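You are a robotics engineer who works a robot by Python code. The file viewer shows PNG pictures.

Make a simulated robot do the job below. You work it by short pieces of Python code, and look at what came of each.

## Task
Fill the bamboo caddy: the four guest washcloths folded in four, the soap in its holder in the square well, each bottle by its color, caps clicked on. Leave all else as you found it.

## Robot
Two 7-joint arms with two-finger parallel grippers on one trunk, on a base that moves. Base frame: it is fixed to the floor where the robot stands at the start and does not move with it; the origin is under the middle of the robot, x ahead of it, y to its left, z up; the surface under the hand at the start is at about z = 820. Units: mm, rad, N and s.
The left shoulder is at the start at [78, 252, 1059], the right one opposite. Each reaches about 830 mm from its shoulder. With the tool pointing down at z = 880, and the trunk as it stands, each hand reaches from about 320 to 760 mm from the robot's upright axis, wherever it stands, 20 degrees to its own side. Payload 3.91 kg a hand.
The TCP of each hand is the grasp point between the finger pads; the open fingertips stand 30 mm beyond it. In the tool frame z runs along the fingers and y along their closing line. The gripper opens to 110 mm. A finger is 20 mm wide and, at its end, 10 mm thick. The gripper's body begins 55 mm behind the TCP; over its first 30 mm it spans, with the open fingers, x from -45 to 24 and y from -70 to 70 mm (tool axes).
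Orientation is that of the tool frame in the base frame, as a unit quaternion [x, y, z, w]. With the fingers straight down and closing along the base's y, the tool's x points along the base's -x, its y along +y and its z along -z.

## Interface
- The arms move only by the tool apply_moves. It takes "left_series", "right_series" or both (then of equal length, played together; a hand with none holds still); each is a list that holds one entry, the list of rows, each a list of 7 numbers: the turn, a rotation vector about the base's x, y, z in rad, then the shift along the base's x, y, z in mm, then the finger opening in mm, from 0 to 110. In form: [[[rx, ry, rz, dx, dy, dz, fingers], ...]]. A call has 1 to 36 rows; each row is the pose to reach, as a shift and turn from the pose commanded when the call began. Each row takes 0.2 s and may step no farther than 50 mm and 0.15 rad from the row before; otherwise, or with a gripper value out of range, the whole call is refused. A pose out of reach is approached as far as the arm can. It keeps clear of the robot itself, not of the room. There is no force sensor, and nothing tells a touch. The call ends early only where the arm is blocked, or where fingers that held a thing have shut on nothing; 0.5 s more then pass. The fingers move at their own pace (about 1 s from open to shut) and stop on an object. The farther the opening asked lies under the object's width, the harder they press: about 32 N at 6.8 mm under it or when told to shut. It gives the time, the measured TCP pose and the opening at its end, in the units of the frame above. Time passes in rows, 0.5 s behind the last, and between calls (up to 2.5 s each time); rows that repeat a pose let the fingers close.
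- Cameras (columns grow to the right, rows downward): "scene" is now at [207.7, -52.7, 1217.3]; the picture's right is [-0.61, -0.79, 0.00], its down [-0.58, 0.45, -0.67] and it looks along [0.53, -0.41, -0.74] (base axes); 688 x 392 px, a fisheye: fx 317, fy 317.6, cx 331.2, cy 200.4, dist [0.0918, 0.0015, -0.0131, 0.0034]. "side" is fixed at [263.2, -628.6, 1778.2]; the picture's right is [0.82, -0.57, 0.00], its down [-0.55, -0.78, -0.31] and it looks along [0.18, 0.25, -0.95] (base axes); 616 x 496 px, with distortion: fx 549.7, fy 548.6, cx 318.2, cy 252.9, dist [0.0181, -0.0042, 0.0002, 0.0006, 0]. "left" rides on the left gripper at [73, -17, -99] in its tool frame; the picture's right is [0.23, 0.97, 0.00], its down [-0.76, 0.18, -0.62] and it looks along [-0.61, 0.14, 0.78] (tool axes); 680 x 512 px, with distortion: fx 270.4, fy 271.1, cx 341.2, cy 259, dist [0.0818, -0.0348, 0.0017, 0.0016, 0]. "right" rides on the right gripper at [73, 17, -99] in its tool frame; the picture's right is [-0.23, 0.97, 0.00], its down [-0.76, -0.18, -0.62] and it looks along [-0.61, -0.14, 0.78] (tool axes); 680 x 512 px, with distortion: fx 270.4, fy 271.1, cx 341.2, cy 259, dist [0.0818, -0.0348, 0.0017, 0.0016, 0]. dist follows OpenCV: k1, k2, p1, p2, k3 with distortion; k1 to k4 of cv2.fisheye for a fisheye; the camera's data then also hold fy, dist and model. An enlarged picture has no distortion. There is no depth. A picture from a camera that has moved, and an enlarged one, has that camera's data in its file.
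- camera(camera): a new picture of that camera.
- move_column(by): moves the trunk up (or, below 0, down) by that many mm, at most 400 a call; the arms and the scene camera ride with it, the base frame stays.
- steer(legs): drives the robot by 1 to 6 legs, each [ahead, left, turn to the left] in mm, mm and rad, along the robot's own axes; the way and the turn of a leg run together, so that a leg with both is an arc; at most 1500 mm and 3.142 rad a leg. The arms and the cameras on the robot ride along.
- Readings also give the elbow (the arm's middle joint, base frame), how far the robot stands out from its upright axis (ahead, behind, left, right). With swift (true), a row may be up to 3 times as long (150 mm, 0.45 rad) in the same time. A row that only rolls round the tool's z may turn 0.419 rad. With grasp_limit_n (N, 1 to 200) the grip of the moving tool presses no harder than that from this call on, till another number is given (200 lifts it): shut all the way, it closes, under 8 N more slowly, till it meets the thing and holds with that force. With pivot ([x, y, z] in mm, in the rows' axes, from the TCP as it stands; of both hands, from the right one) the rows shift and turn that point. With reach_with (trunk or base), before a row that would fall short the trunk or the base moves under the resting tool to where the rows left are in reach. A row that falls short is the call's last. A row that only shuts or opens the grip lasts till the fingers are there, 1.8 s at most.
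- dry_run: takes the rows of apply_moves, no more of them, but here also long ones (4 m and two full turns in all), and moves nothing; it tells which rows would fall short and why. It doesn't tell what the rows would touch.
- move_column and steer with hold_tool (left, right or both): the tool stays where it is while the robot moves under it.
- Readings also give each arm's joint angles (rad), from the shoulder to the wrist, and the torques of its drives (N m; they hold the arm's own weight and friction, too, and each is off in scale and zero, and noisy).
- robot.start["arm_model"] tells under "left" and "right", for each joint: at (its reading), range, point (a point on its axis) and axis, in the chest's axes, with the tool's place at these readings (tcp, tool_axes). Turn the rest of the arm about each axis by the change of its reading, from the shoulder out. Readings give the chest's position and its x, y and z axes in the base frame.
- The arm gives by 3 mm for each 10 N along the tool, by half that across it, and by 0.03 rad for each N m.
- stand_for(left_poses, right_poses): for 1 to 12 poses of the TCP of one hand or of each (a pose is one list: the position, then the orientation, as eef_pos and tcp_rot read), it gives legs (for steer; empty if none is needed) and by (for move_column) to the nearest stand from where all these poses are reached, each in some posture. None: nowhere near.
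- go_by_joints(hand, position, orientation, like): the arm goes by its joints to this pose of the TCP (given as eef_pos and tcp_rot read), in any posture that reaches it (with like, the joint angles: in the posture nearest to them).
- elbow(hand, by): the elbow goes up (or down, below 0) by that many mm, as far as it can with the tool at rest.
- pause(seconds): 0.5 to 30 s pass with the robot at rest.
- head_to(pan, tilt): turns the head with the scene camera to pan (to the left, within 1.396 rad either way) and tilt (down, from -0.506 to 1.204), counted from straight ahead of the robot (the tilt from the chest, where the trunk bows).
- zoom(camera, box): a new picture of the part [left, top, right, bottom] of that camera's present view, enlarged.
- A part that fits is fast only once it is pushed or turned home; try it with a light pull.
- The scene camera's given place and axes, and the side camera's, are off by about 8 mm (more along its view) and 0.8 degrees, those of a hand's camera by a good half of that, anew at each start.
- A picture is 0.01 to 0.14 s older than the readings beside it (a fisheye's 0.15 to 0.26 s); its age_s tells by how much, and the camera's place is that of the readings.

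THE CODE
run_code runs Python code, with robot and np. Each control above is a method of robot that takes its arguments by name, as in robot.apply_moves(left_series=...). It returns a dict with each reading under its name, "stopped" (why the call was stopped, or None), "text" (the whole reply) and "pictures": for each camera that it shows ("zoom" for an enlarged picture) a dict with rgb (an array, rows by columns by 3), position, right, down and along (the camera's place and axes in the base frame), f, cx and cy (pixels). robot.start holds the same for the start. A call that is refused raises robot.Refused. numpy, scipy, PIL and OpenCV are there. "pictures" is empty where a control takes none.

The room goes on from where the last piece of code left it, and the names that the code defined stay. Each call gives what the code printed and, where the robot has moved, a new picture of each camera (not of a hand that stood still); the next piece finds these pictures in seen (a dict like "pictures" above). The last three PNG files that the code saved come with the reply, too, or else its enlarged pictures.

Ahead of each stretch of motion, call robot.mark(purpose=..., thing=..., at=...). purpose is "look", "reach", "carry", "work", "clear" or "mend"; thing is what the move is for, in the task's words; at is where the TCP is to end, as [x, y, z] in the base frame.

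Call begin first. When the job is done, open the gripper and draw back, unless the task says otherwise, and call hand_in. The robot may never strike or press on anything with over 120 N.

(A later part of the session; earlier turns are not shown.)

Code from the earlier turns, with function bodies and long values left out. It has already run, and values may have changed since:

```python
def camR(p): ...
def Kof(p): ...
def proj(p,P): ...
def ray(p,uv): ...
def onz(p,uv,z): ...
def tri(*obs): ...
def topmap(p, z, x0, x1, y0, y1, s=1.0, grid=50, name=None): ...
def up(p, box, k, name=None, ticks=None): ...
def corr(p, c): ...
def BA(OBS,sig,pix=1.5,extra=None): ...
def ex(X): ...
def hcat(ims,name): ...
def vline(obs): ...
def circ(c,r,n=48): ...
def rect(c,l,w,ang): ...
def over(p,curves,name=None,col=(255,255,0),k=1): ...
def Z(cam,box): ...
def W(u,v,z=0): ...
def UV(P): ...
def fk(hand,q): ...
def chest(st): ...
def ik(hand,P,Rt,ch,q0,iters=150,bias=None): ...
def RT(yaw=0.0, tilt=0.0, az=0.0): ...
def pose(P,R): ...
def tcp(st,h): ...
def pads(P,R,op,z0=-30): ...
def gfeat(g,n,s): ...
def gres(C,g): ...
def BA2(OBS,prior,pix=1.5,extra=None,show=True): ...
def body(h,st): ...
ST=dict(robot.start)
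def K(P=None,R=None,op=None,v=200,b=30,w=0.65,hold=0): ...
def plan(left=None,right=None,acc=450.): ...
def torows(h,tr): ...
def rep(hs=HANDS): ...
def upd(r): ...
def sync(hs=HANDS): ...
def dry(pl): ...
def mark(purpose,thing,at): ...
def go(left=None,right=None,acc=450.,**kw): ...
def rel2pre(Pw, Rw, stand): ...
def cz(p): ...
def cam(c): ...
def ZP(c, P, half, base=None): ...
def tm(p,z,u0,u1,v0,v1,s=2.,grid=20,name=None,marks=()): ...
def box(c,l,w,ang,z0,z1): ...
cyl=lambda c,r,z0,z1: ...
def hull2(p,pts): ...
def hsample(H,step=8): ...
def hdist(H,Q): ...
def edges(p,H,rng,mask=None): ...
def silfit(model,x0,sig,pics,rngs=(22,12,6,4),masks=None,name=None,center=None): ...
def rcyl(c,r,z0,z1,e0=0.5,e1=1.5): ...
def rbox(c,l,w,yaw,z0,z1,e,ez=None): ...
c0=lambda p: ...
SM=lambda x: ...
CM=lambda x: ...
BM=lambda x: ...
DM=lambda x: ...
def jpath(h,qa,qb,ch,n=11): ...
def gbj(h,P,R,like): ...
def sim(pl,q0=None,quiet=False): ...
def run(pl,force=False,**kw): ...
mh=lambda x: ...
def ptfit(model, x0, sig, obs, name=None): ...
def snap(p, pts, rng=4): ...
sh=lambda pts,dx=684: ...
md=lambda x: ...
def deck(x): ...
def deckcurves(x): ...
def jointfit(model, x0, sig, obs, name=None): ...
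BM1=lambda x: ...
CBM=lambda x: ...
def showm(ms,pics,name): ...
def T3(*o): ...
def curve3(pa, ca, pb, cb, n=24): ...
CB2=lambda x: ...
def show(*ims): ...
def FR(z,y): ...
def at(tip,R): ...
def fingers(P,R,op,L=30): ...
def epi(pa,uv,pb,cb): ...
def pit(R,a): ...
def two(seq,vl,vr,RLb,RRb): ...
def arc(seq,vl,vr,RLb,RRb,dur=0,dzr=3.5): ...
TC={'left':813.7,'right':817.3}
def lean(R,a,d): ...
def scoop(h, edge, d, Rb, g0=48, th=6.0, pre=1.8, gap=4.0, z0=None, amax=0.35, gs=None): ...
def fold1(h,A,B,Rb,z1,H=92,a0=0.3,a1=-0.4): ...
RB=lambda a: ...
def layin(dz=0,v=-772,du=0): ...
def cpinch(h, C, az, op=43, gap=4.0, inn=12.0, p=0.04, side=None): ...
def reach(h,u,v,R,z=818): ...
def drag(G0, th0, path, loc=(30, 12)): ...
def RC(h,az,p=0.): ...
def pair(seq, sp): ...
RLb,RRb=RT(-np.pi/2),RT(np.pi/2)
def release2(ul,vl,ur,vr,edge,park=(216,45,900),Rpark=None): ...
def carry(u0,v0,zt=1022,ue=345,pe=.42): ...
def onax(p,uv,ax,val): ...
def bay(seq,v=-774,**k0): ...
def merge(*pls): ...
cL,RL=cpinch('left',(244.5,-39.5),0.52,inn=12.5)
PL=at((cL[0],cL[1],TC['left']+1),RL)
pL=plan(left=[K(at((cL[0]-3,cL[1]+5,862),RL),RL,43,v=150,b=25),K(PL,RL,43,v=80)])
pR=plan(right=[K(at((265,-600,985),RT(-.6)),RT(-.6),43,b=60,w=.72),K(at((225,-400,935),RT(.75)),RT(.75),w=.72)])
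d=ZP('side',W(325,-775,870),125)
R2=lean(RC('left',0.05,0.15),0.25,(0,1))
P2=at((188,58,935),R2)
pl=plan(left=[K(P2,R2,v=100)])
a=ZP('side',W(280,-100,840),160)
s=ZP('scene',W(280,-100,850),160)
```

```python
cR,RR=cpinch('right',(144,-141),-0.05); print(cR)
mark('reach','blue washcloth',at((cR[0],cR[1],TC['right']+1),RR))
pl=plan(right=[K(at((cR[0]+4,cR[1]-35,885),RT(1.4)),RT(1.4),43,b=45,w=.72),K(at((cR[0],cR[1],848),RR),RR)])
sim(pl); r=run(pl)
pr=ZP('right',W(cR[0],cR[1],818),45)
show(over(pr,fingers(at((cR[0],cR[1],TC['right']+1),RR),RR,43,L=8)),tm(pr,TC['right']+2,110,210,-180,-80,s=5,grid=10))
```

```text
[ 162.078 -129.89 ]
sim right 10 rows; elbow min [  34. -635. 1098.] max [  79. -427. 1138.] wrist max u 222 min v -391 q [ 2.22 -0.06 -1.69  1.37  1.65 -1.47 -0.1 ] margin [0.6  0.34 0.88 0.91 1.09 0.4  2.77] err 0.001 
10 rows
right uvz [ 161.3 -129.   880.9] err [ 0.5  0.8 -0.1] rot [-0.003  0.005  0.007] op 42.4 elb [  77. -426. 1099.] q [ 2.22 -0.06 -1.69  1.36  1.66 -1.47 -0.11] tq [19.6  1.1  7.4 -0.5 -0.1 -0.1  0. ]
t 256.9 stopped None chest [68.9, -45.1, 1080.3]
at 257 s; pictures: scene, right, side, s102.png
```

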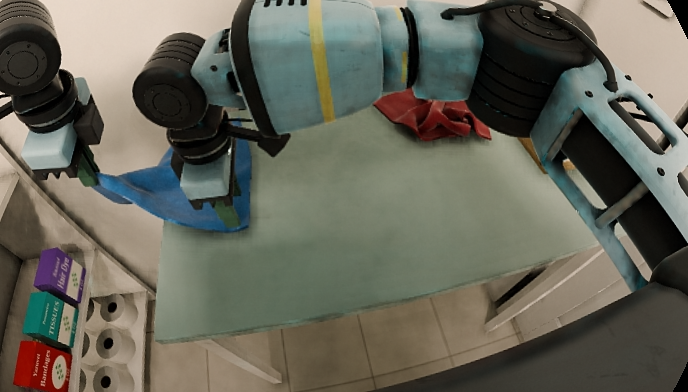

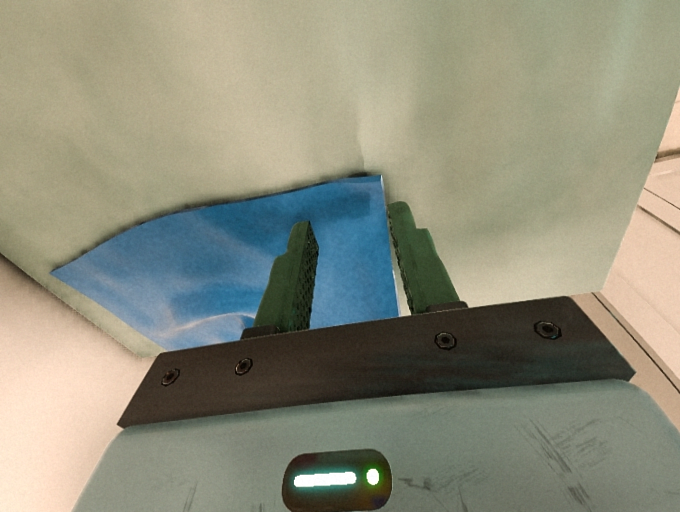

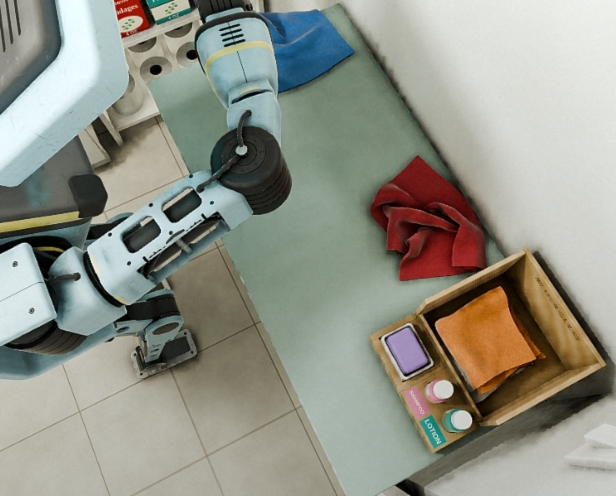

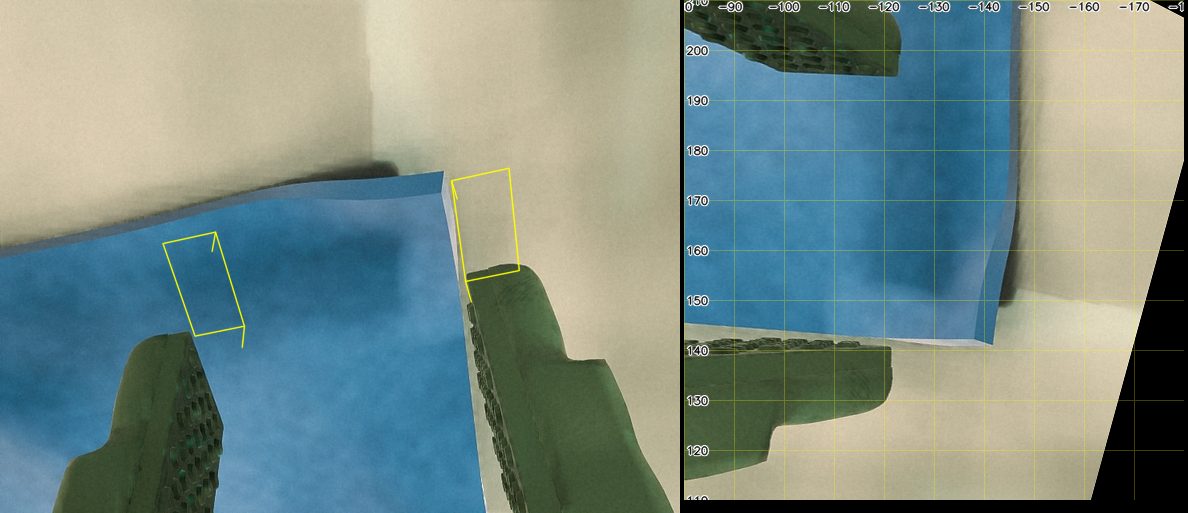

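```python
cR,RR=cpinch('right',(141.5,-144.5),-0.06); PR=at((cR[0],cR[1],TC['right']+1),RR)
pl=plan(right=[K(PR,RR,43,v=90)]); pl['right'].append((PR,RR,0.))
r=run(pl)
b=ZP('right',W(cR[0],cR[1],828),30); show(b)
if 2.5<ST['right_opening']<8:
    ks=pair([(178,-55,925,-0.05,0.1,232,dict(v=140,b=40)),(210,-160,1030,0,0.18,244,dict(v=190,b=60)),(252,-290,1080,0,0.25,246,dict(v=170))],246)
    Rl=lean(RC('left',0,0.12),0.1,(0,1)); ks['left'][0]=K(at((186,52,955),Rl),Rl,v=140,b=40)
    mark('carry','blue washcloth',ks['right'][-1]['P'])
    pl=plan(**ks); sim(pl)
    print('max spacing',max(np.linalg.norm((a[0]+a[1][:,2]*25)-(b_[0]+b_[1][:,2]*25)) for a,b_ in zip(pl['left'],pl['right'])))
    r=run(pl); s=ZP('scene',W(270,-290,940),230); show(s)
```

```text
4 rows
right uvz [ 158.9 -133.2  853.4] err [0.6 0.3 2.1] rot [-0.     0.002  0.003] op 6.5 elb [  78. -430. 1083.] q [ 2.18 -0.05 -1.72  1.38  1.61 -1.43 -0.08] tq [16.7  0.3  6.2 -0.   0.2 -0.1  0. ]
t 263.2 stopped None chest [68.5, -45.3, 1080.3]
sim left 14 rows; elbow min [ -32.   88. 1151.] max [  39.  265. 1222.] wrist max u 196 min v -167 q [ 2.61  0.27 -1.6   1.34  1.78 -1.66 -0.5 ] margin [0.36 0.67 0.78 0.59 1.07 0.33 2.41] err 0.001 
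sim right 14 rows; elbow min [  13. -638. 1089.] max [  79. -435. 1194.] wrist max u 196 min v -413 q [ 2.56  0.59 -1.51  1.51  1.71 -1.74 -0.64] margin [0.41 0.36 0.86 0.95 1.11 0.27 2.36] err 0.001 
max spacing 246.02489711409294
14 rows
left uvz [ 243.8 -168.9 1112.9] err [-0.1 -1.9  0.9] rot [0.    0.006 0.003] op 4.6 elb [  41.   85. 1219.] q [ 2.6   0.26 -1.58  1.33  1.77 -1.67 -0.5 ] tq [17.6  2.8  6.5 -2.2 -0.8 -0.4 -0. ]
right uvz [ 244.4 -413.  1115.7] err [0.5 0.  0.2] rot [-0.005  0.01   0.009] op 6.5 elb [  13. -636. 1197.] q [ 2.57  0.59 -1.52  1.49  1.73 -1.74 -0.65] tq [18.4  0.2  6.6 -2.8 -0.8 -0.5 -0. ]
t 266.5 stopped None chest [68.3, -45.1, 1080.4]
at 268 s; pictures: scene, right, left, side, s103.png, s104.png
```

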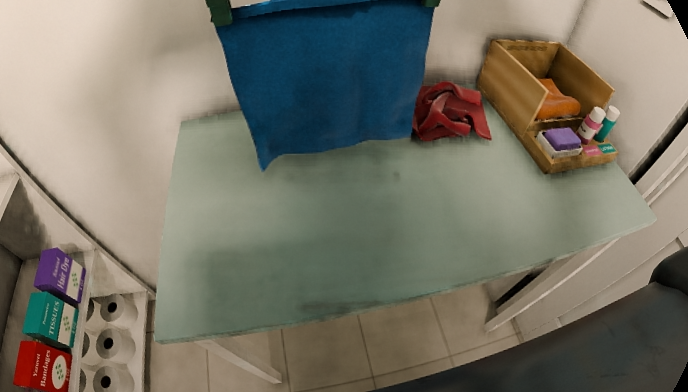

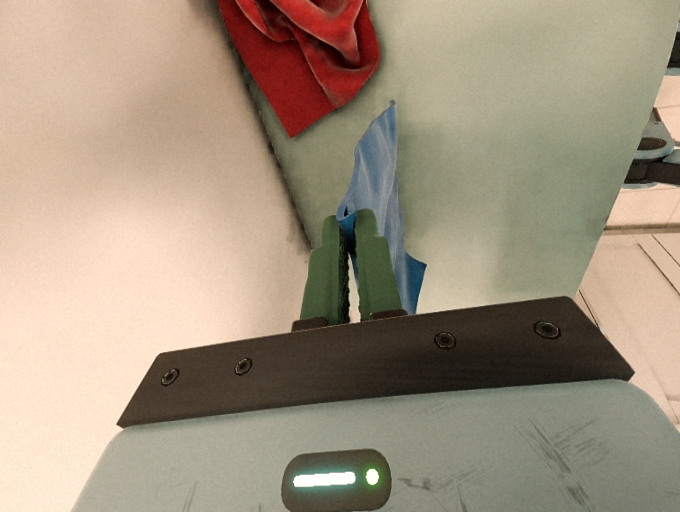

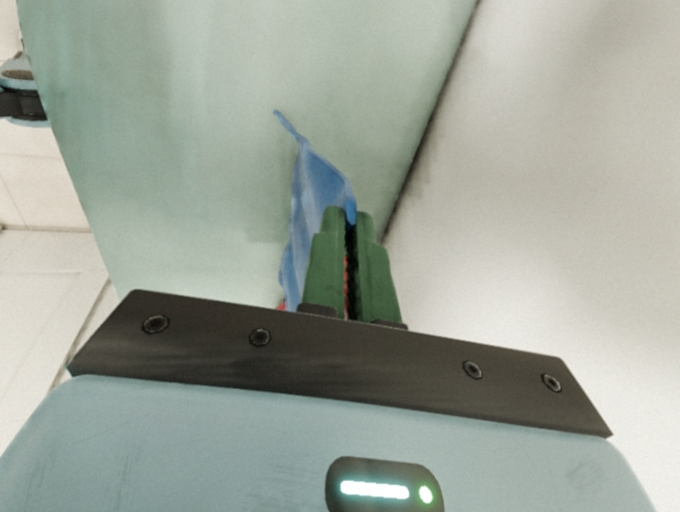

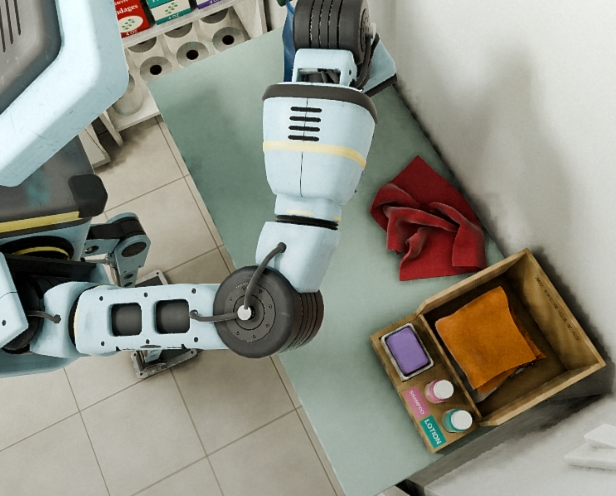

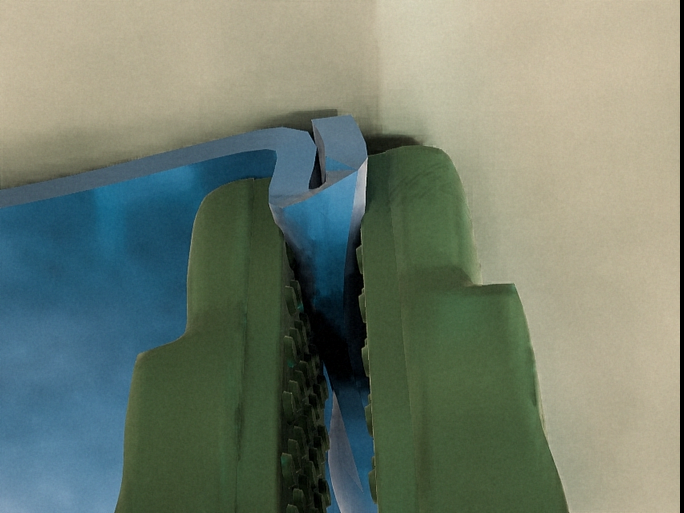

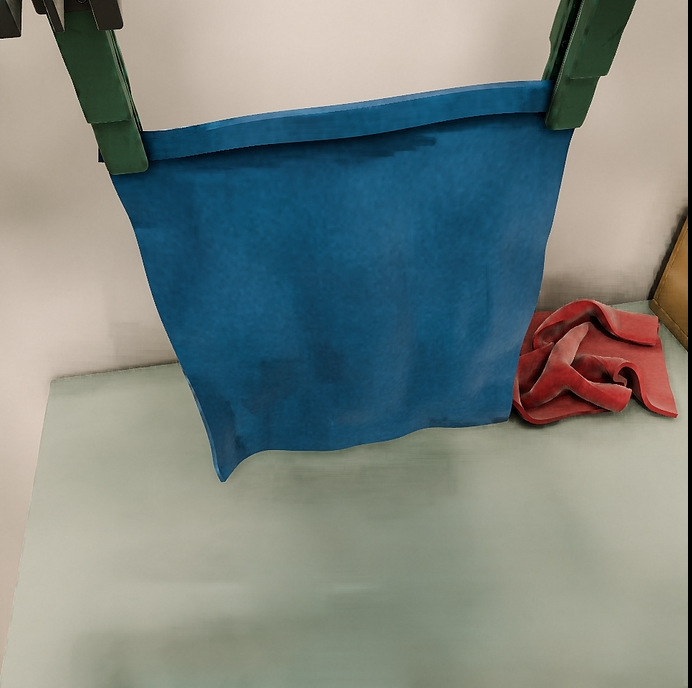

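```python
l=ZP('left',W(240,-175,850),70); s=ZP('scene',W(240,-175,860),80); show(l,s)
```

```text
at 269 s; pictures: s105.png
```

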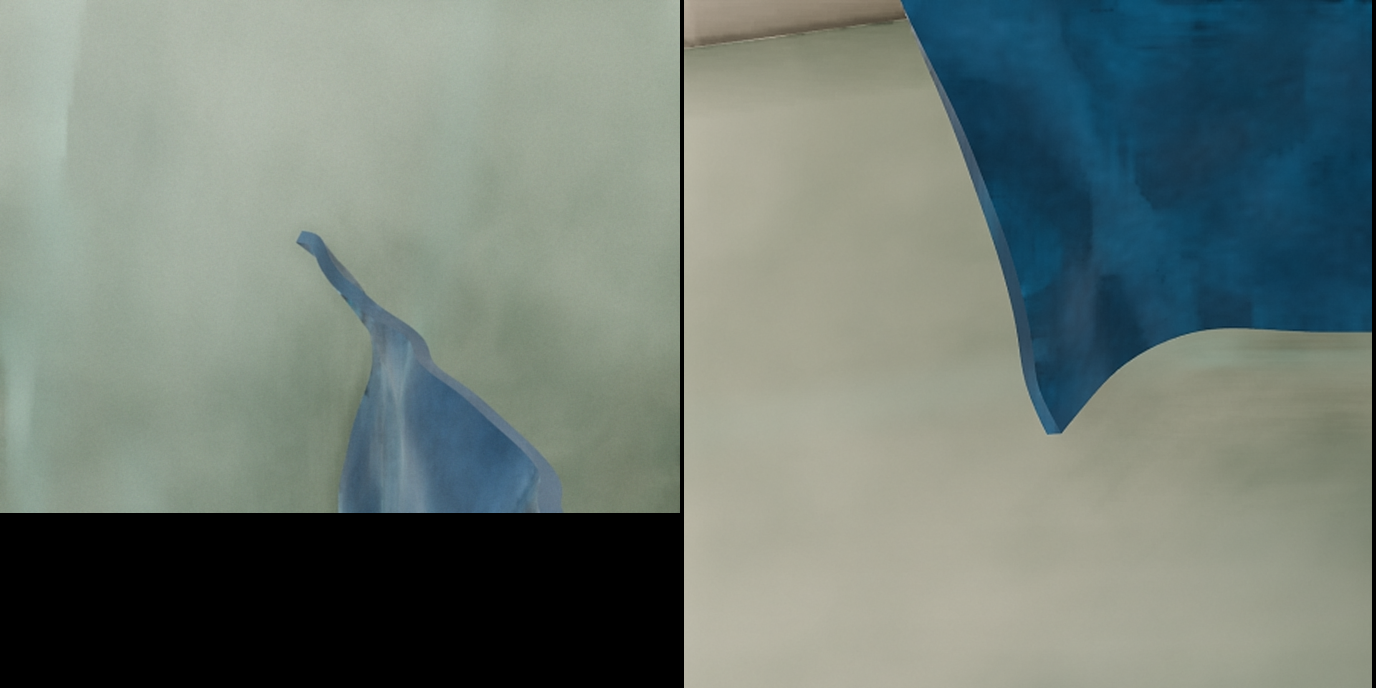

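```python
vm=-290
ks=pair([(243,vm,1052,0,0.24,None,dict(v=120,b=12)),(180,vm,1022,0,0.2,None,dict(v=150,b=40)),(105,vm,952,0,0.12,None,dict(v=170,b=50)),(48,vm,885,0,0.05,None,dict(v=150,b=25)),(30,vm,866,0,0.03,None,dict(v=100))],245)
mark('work','blue washcloth',ks['right'][-1]['P'])
pl=plan(**ks); sim(pl); r=run(pl)
a=ZP('side',W(170,-290,820),200); b=ZP('scene',W(170,-290,820),200); 
show(tm(b,818,0,320,-470,-120,s=2,grid=20),tm(a,818,0,320,-470,-120,s=2,grid=20))
a=ZP('left',W(215,-170,815),60); b=ZP('right',W(220,-400,818),60)
show(a,tm(a,TC['left']+2,170,270,-210,-110,s=4,grid=10),tm(b,TC['right']+2,170,270,-460,-360,s=4,grid=10))
```

```text
sim left 12 rows; elbow min [  39.   92. 1138.] max [  56.  140. 1214.] wrist max u 193 min v -167 q [ 2.36  0.42 -1.72  2.22  1.68 -1.4   0.21] margin [0.38 0.69 0.84 0.29 1.07 0.35 2.53] err 0.001 
sim right 12 rows; elbow min [ -23. -717. 1107.] max [  12. -642. 1191.] wrist max u 193 min v -412 q [ 2.3   0.89 -1.67  2.42  1.64 -1.51 -0.05] margin [0.42 1.01 0.89 0.1  1.1  0.29 2.38] err 0.0 
12 rows
left uvz [  29.  -167.6  898.8] err [ 0.  -0.1 -0.2] rot [-0.001 -0.001  0.001] op 4.6 elb [  55.  135. 1144.] q [ 2.38  0.42 -1.74  2.22  1.68 -1.38  0.21] tq [13.4  0.8  6.5 -0.8  0.2 -0.4 -0.1]
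right uvz [  29.5 -411.9  902.1] err [ 0.5  0.6 -0.4] rot [-0.005  0.001  0.009] op 6.5 elb [ -22. -716. 1107.] q [ 2.3   0.89 -1.67  2.41  1.64 -1.52 -0.06] tq [13.   0.5  6.3 -1.  -0.  -0.4 -0. ]
t 271.4 stopped None chest [68.4, -45.2, 1080.8]
at 271 s; pictures: scene, right, left, side, s106.png, s107.png
```

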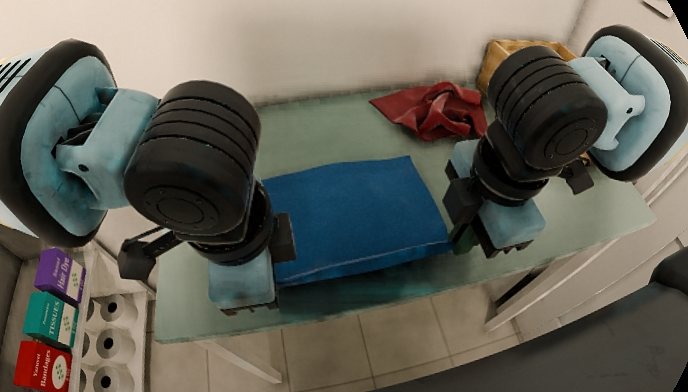

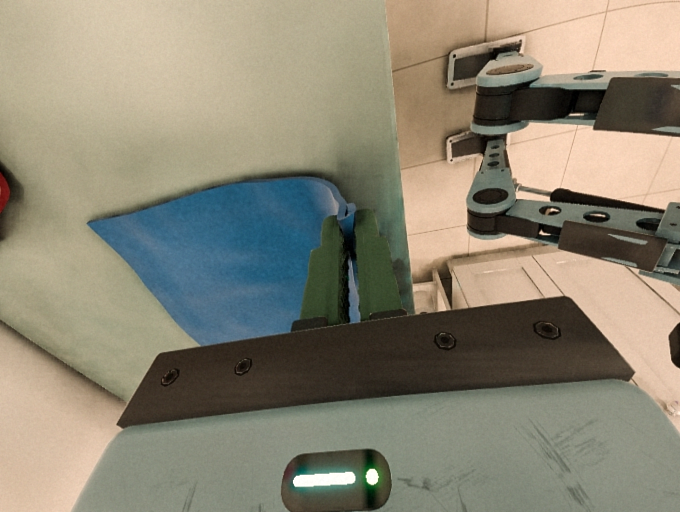

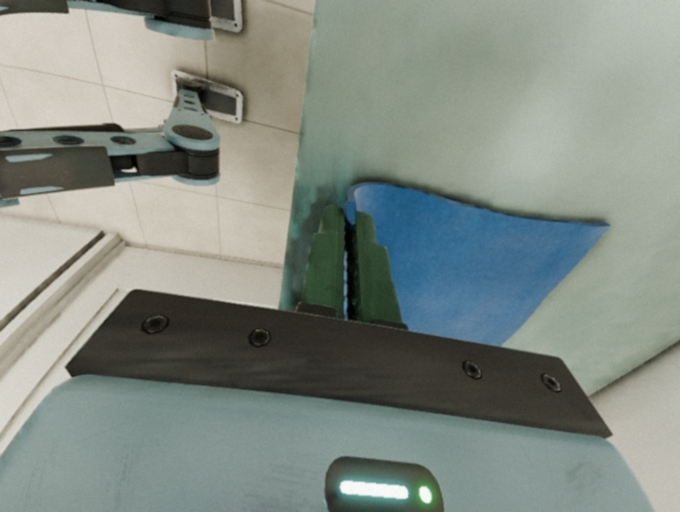

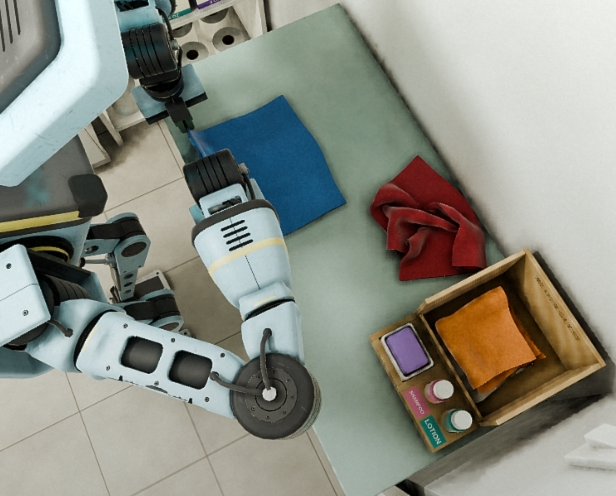

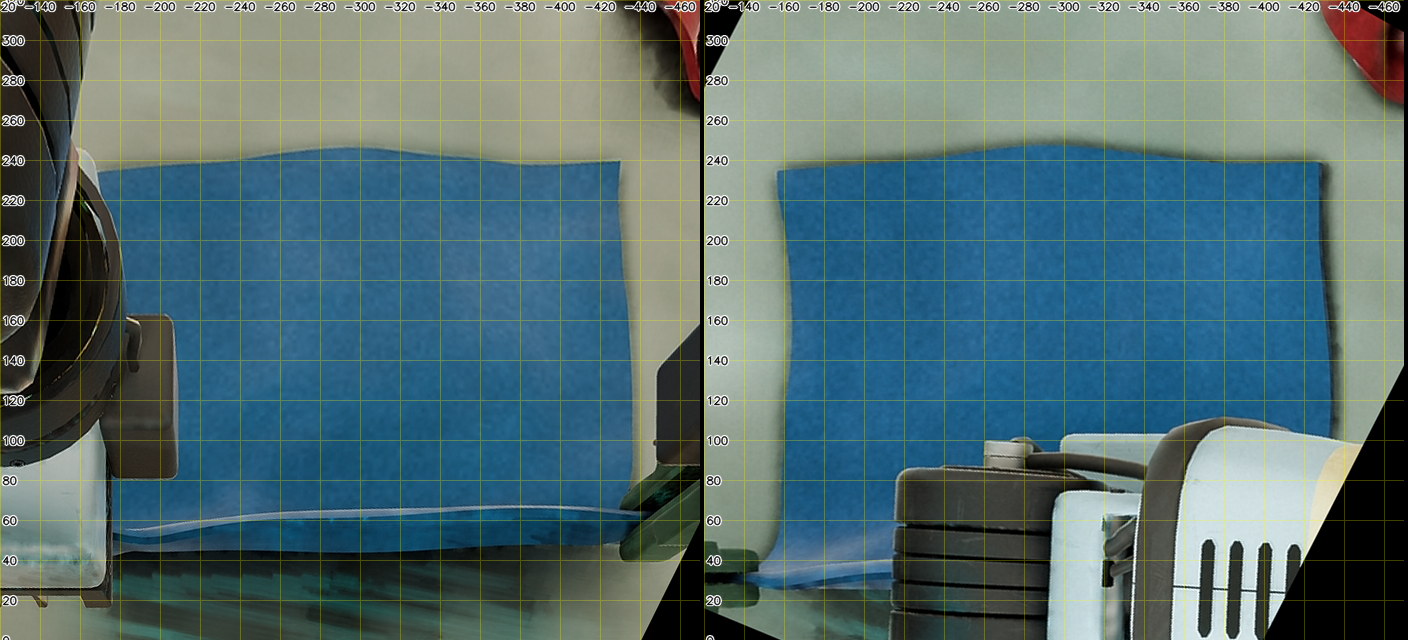

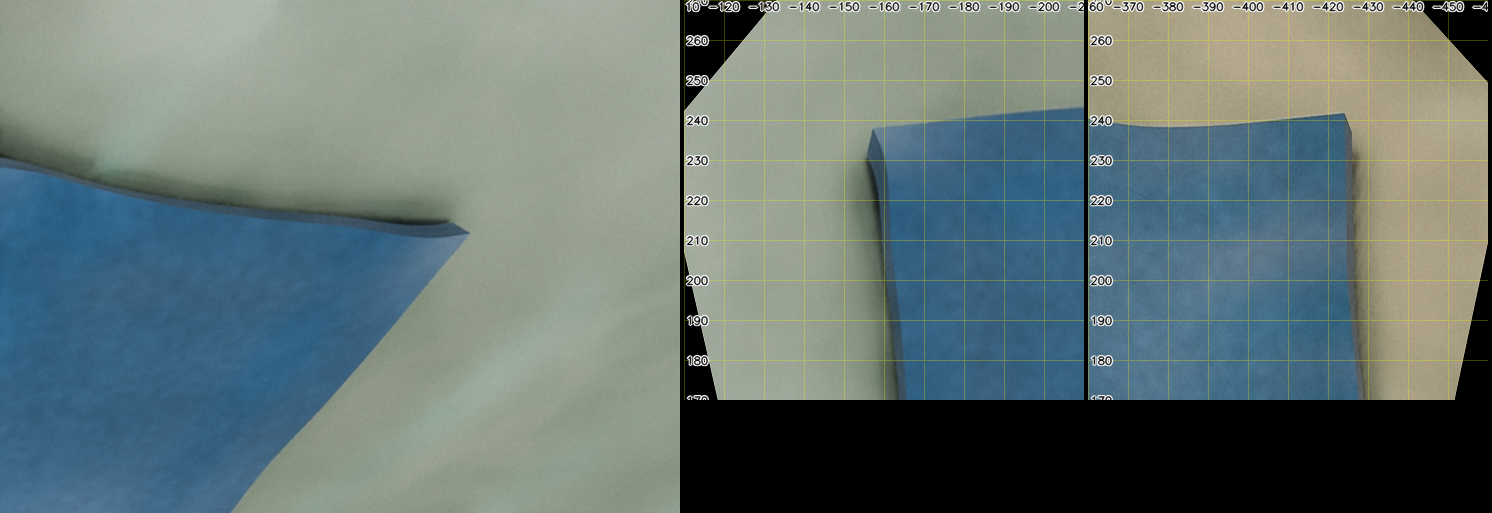

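```python
ks=arc([(42,884,.03,dict(v=110,b=20)),(74,903,0,dict(v=140,b=30)),(116,902,-.12,dict(v=140,b=30)),(166,864,-.3,dict(v=120,b=25)),(193,829,-.4,dict(v=60))],(-168,-172),(-412.5,-415),RLb,RRb,dur=3)
mark('work','blue washcloth',ks['right'][-1]['P'])
pl=plan(**ks); sim(pl); r=run(pl)
a=ZP('left',W(165,-165,820),85); b=ZP('right',W(165,-425,824),85); d=ZP('side',W(170,-295,820),180)
show(tm(a,TC['left']+7,80,250,-220,-120,s=4,grid=10),tm(b,TC['right']+7,80,250,-470,-370,s=4,grid=10))
show(tm(d,823,80,260,-460,-130,s=3.5,grid=10))
```

```text
sim left 12 rows; elbow min [  52.   60. 1075.] max [  80.  137. 1153.] wrist max u 279 min v -172 q [ 2.15  0.19 -1.74  1.15  1.99 -1.66 -0.62] margin [0.56 0.59 0.82 0.32 0.87 0.34 2.38] err 0.0 
sim right 12 rows; elbow min [ -23. -717. 1072.] max [  51. -617. 1121.] wrist max u 282 min v -415 q [ 2.15  0.52 -1.7   1.34  1.91 -1.73 -0.75] margin [0.62 0.92 0.86 0.12 0.96 0.28 2.25] err 0.001 
12 rows
left uvz [ 205.4 -172.   859.9] err [-0.5 -0.   0.5] rot [-0.004 -0.     0.003] op 4.6 elb [  80.   62. 1070.] q [ 2.14  0.19 -1.71  1.16  1.97 -1.68 -0.61] tq [19.6  1.   6.4  0.   0.  -0.5  0. ]
right uvz [ 209.2 -414.4  863.1] err [0.4 0.6 0.2] rot [0.002 0.002 0.005] op 4.3 elb [  52. -616. 1069.] q [ 2.13  0.52 -1.68  1.33  1.9  -1.74 -0.75] tq [21.1  1.6  7.  -0.4 -0.1 -0.5  0.1]
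t 274.2 stopped None chest [68.3, -45.1, 1080.5]
at 274 s; pictures: scene, right, left, side, s108.png, s109.png
```

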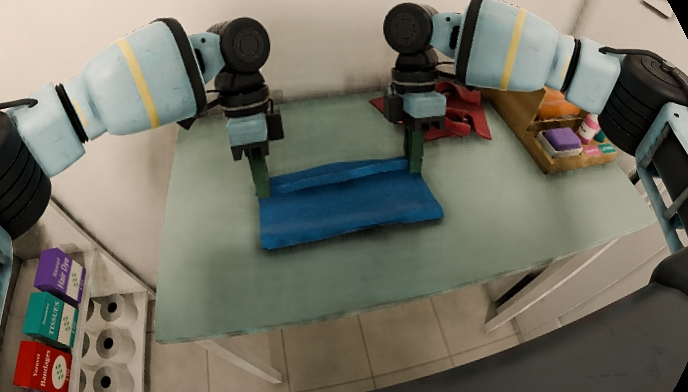

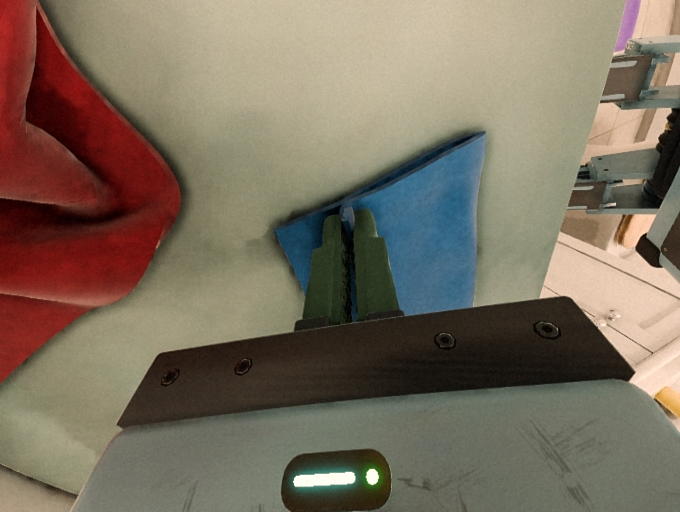

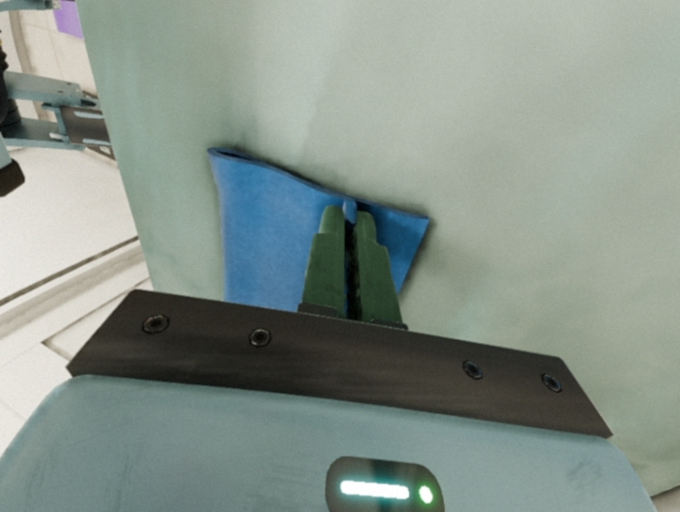

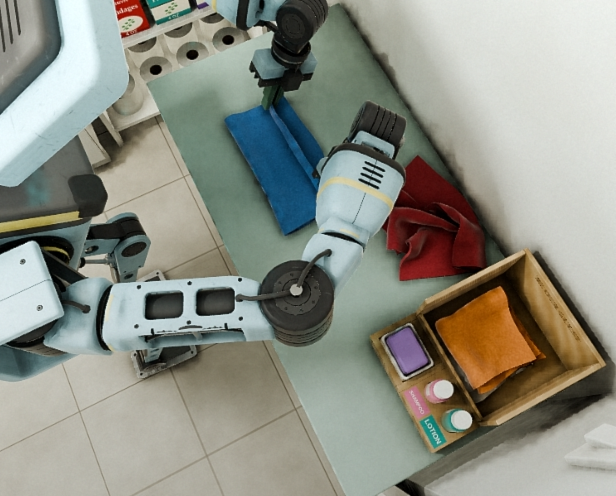

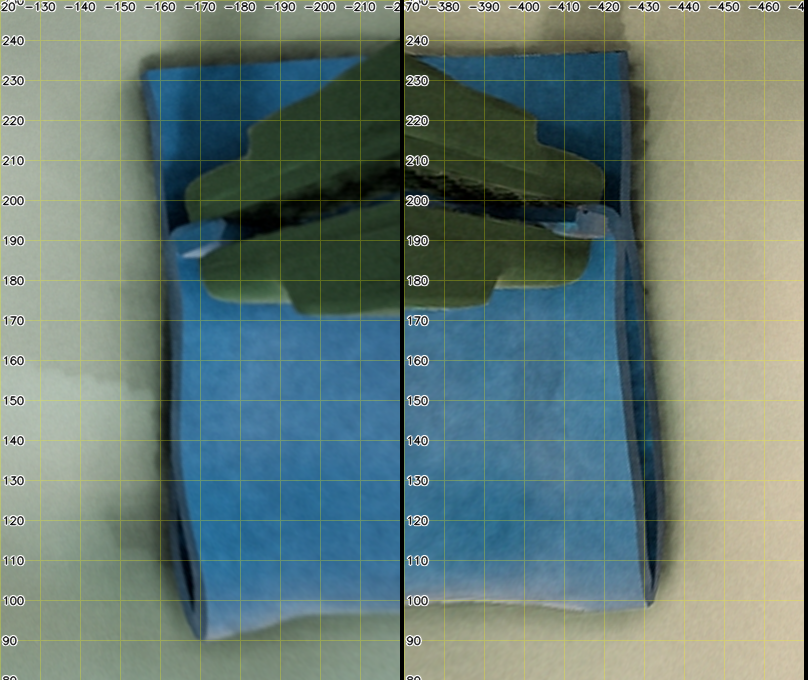

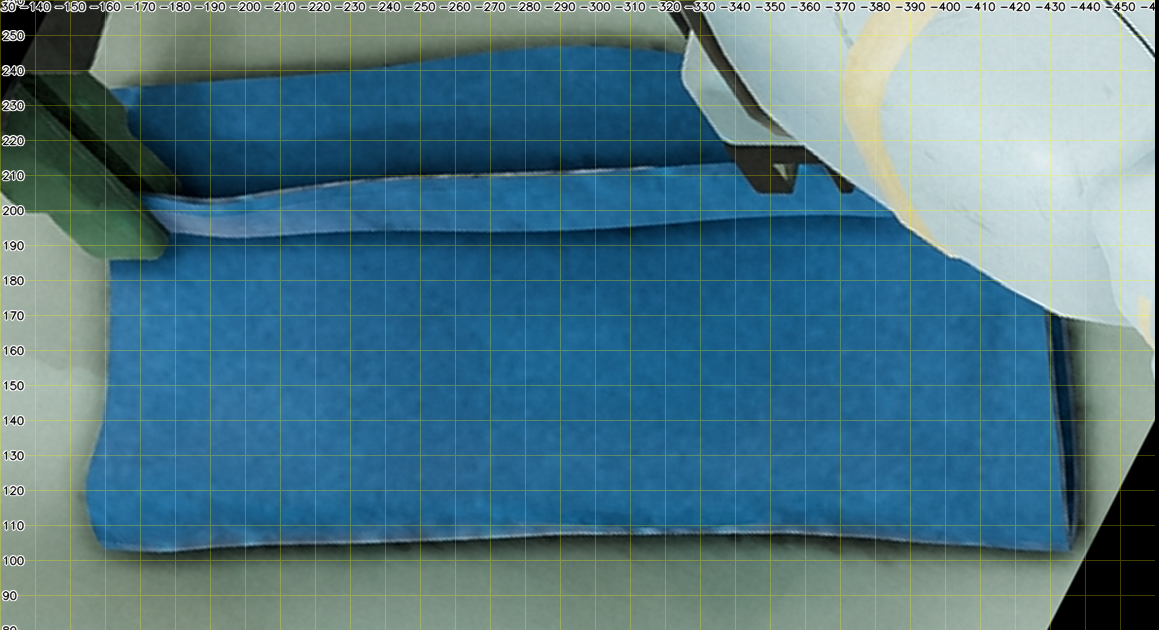

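```python
pl=release2(193,-172,197,-415,(172,-431),park=(200,25,895),Rpark=RT(-np.pi/2))
mark('clear','blue washcloth',pl['right'][-1][0])
sim(pl); r=run(pl)
b=ZP('right',W(172,-410,822),85); d=ZP('side',W(170,-295,820),180); s=ZP('scene',W(170,-295,820),180)
show(b,s)
show(tm(d,823,80,270,-460,-130,s=3,grid=10),tm(b,TC['right']+4,80,270,-470,-360,s=3,grid=10))
```

```text
sim left 15 rows; elbow min [ -10.   61. 1073.] max [  80.  251. 1119.] wrist max u 279 min v -171 q [ 2.34  0.82 -1.72  1.76  1.72 -1.55 -0.65] margin [0.63 0.59 0.85 0.76 0.89 0.32 2.35] err 0.001 
sim right 15 rows; elbow min [   0. -693. 1071.] max [  51. -616. 1107.] wrist max u 283 min v -439 q [ 2.28  0.79 -1.77  1.88  1.7  -1.34  1.06] margin [0.68 0.92 0.8  0.63 0.96 0.26 1.94] err 0.001 
15 rows
left uvz [200.3  25.1 928.2] err [0.3 0.1 0.2] rot [-0.001  0.007 -0.003] op 41.3 elb [ -10.  250. 1123.] q [ 2.37  0.82 -1.75  1.75  1.74 -1.54 -0.66] tq [15.8 -2.2  7.9 -1.  -0.   0.   0. ]
right uvz [ 171.7 -414.6  878.7] err [-0.3  0.4 -0.5] rot [ 0.007 -0.     0.006] op 47.2 elb [   0. -693. 1103.] q [ 2.28  0.79 -1.78  1.88  1.71 -1.33  1.06] tq [17.  -0.4  7.8 -0.6  0.1  0.2  0. ]
t 277.4 stopped None chest [68.6, -45.5, 1079.8]
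at 277 s; pictures: scene, right, left, side, s110.png, s111.png
```

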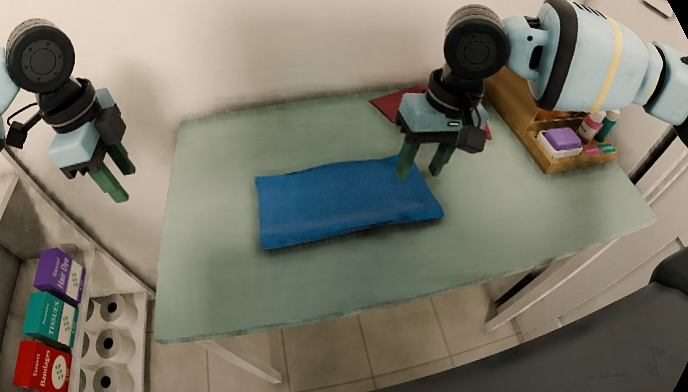

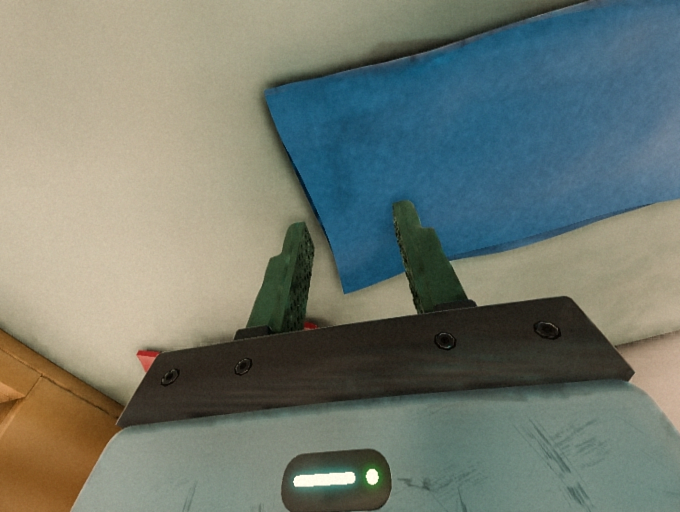

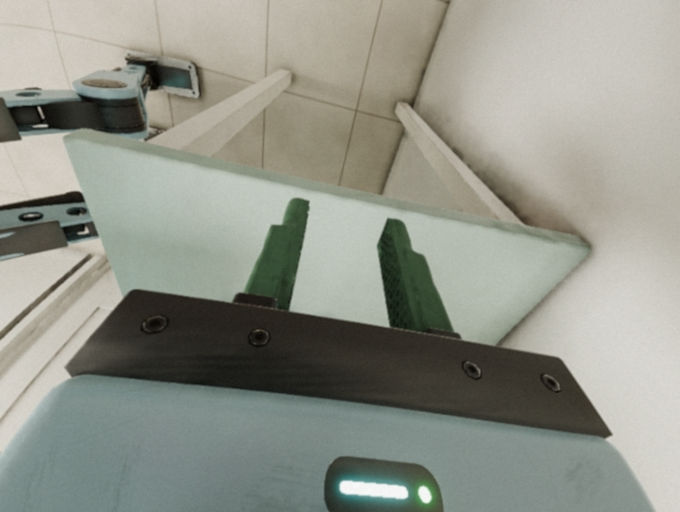

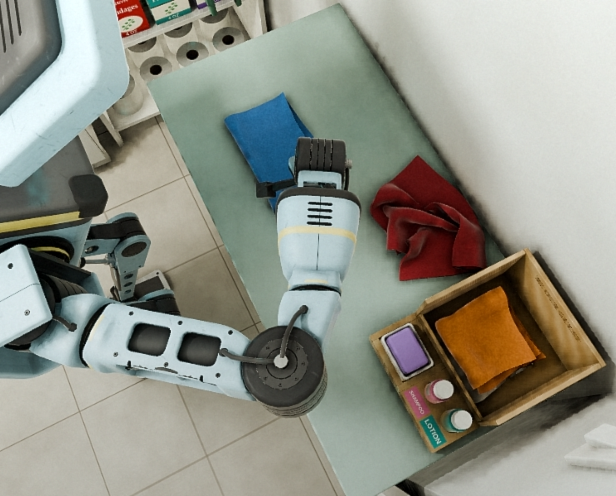

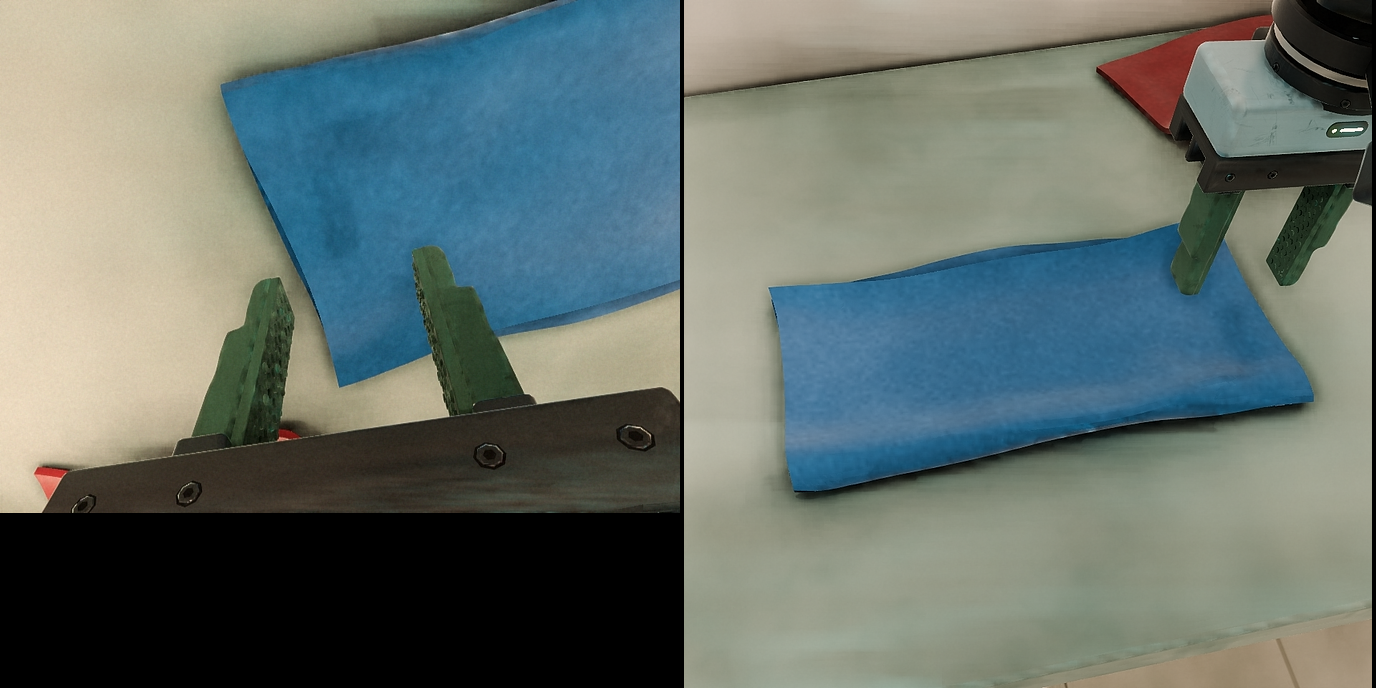

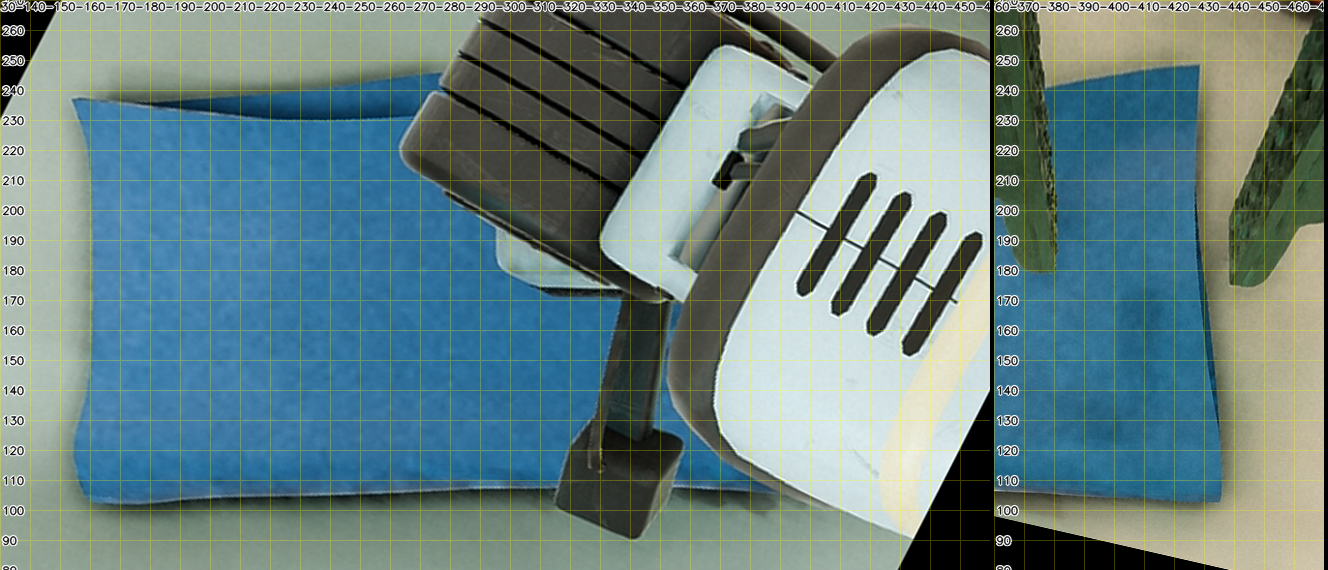

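```python
sc=scoop('right',(173,-431),(0,1),RT(0),gs=[48,35,24,13])
mark('reach','blue washcloth',sc[-1][0])
pl=plan(right=[K(sc[0][0],sc[0][1],48,v=80)]); pl['right']+=sc[1:]+[(sc[-1][0],sc[-1][1],0.)]
r=run(pl)
b=ZP('right',W(173,-400,828),45); d=ZP('side',W(170,-230,820),120); show(b,tm(d,822,80,260,-310,-120,s=2.8,grid=10))
if 7.8<ST['right_opening']<11.5:
    ks=fold1('right',(173,-395),(171,-198),RT(0),840)
    mark('work','blue washcloth',ks[-1]['P'])
    pl=plan(right=ks); sim(pl); r=run(pl)
    b=ZP('right',W(170,-228,830),100); s=ZP('scene',W(170,-228,830),120); show(b,s)
    show(tm(b,TC['right']+14,80,270,-325,-125,s=3,grid=10),tm(s,828,80,270,-325,-125,s=3,grid=10))
```

```text
7 rows
right uvz [ 174.2 -403.8  854.2] err [1.2 0.6 3.9] rot [ 0.008 -0.007  0.003] op 8.4 elb [ -14. -711. 1074.] q [ 2.16  0.87 -1.74  1.88  1.76 -1.13  0.94] tq [12.4 -0.1  4.2  0.8 -0.1 -0.3  0. ]
t 279.5 stopped None chest [67.9, -45.0, 1080.7]
sim right 16 rows; elbow min [ -12. -708. 1080.] max [  72. -392. 1158.] wrist max u 173 min v -464 q [ 2.31 -0.17 -1.91  1.22  1.78 -1.68  1.32] margin [0.55 0.23 0.66 0.63 1.05 0.32 1.66] err 0.001 
16 rows
right uvz [ 171.6 -184.2  870.1] err [ 0.7  0.9 -0.3] rot [0.005 0.001 0.004] op 7.0 elb [  67. -393. 1120.] q [ 2.31 -0.17 -1.91  1.22  1.78 -1.68  1.32] tq [19.   1.9  6.3 -1.8 -0.2 -0.3 -0. ]
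t 283.0 stopped None chest [68.6, -45.3, 1080.4]
at 283 s; pictures: scene, right, side, s112.png, s113.png, s114.png
```

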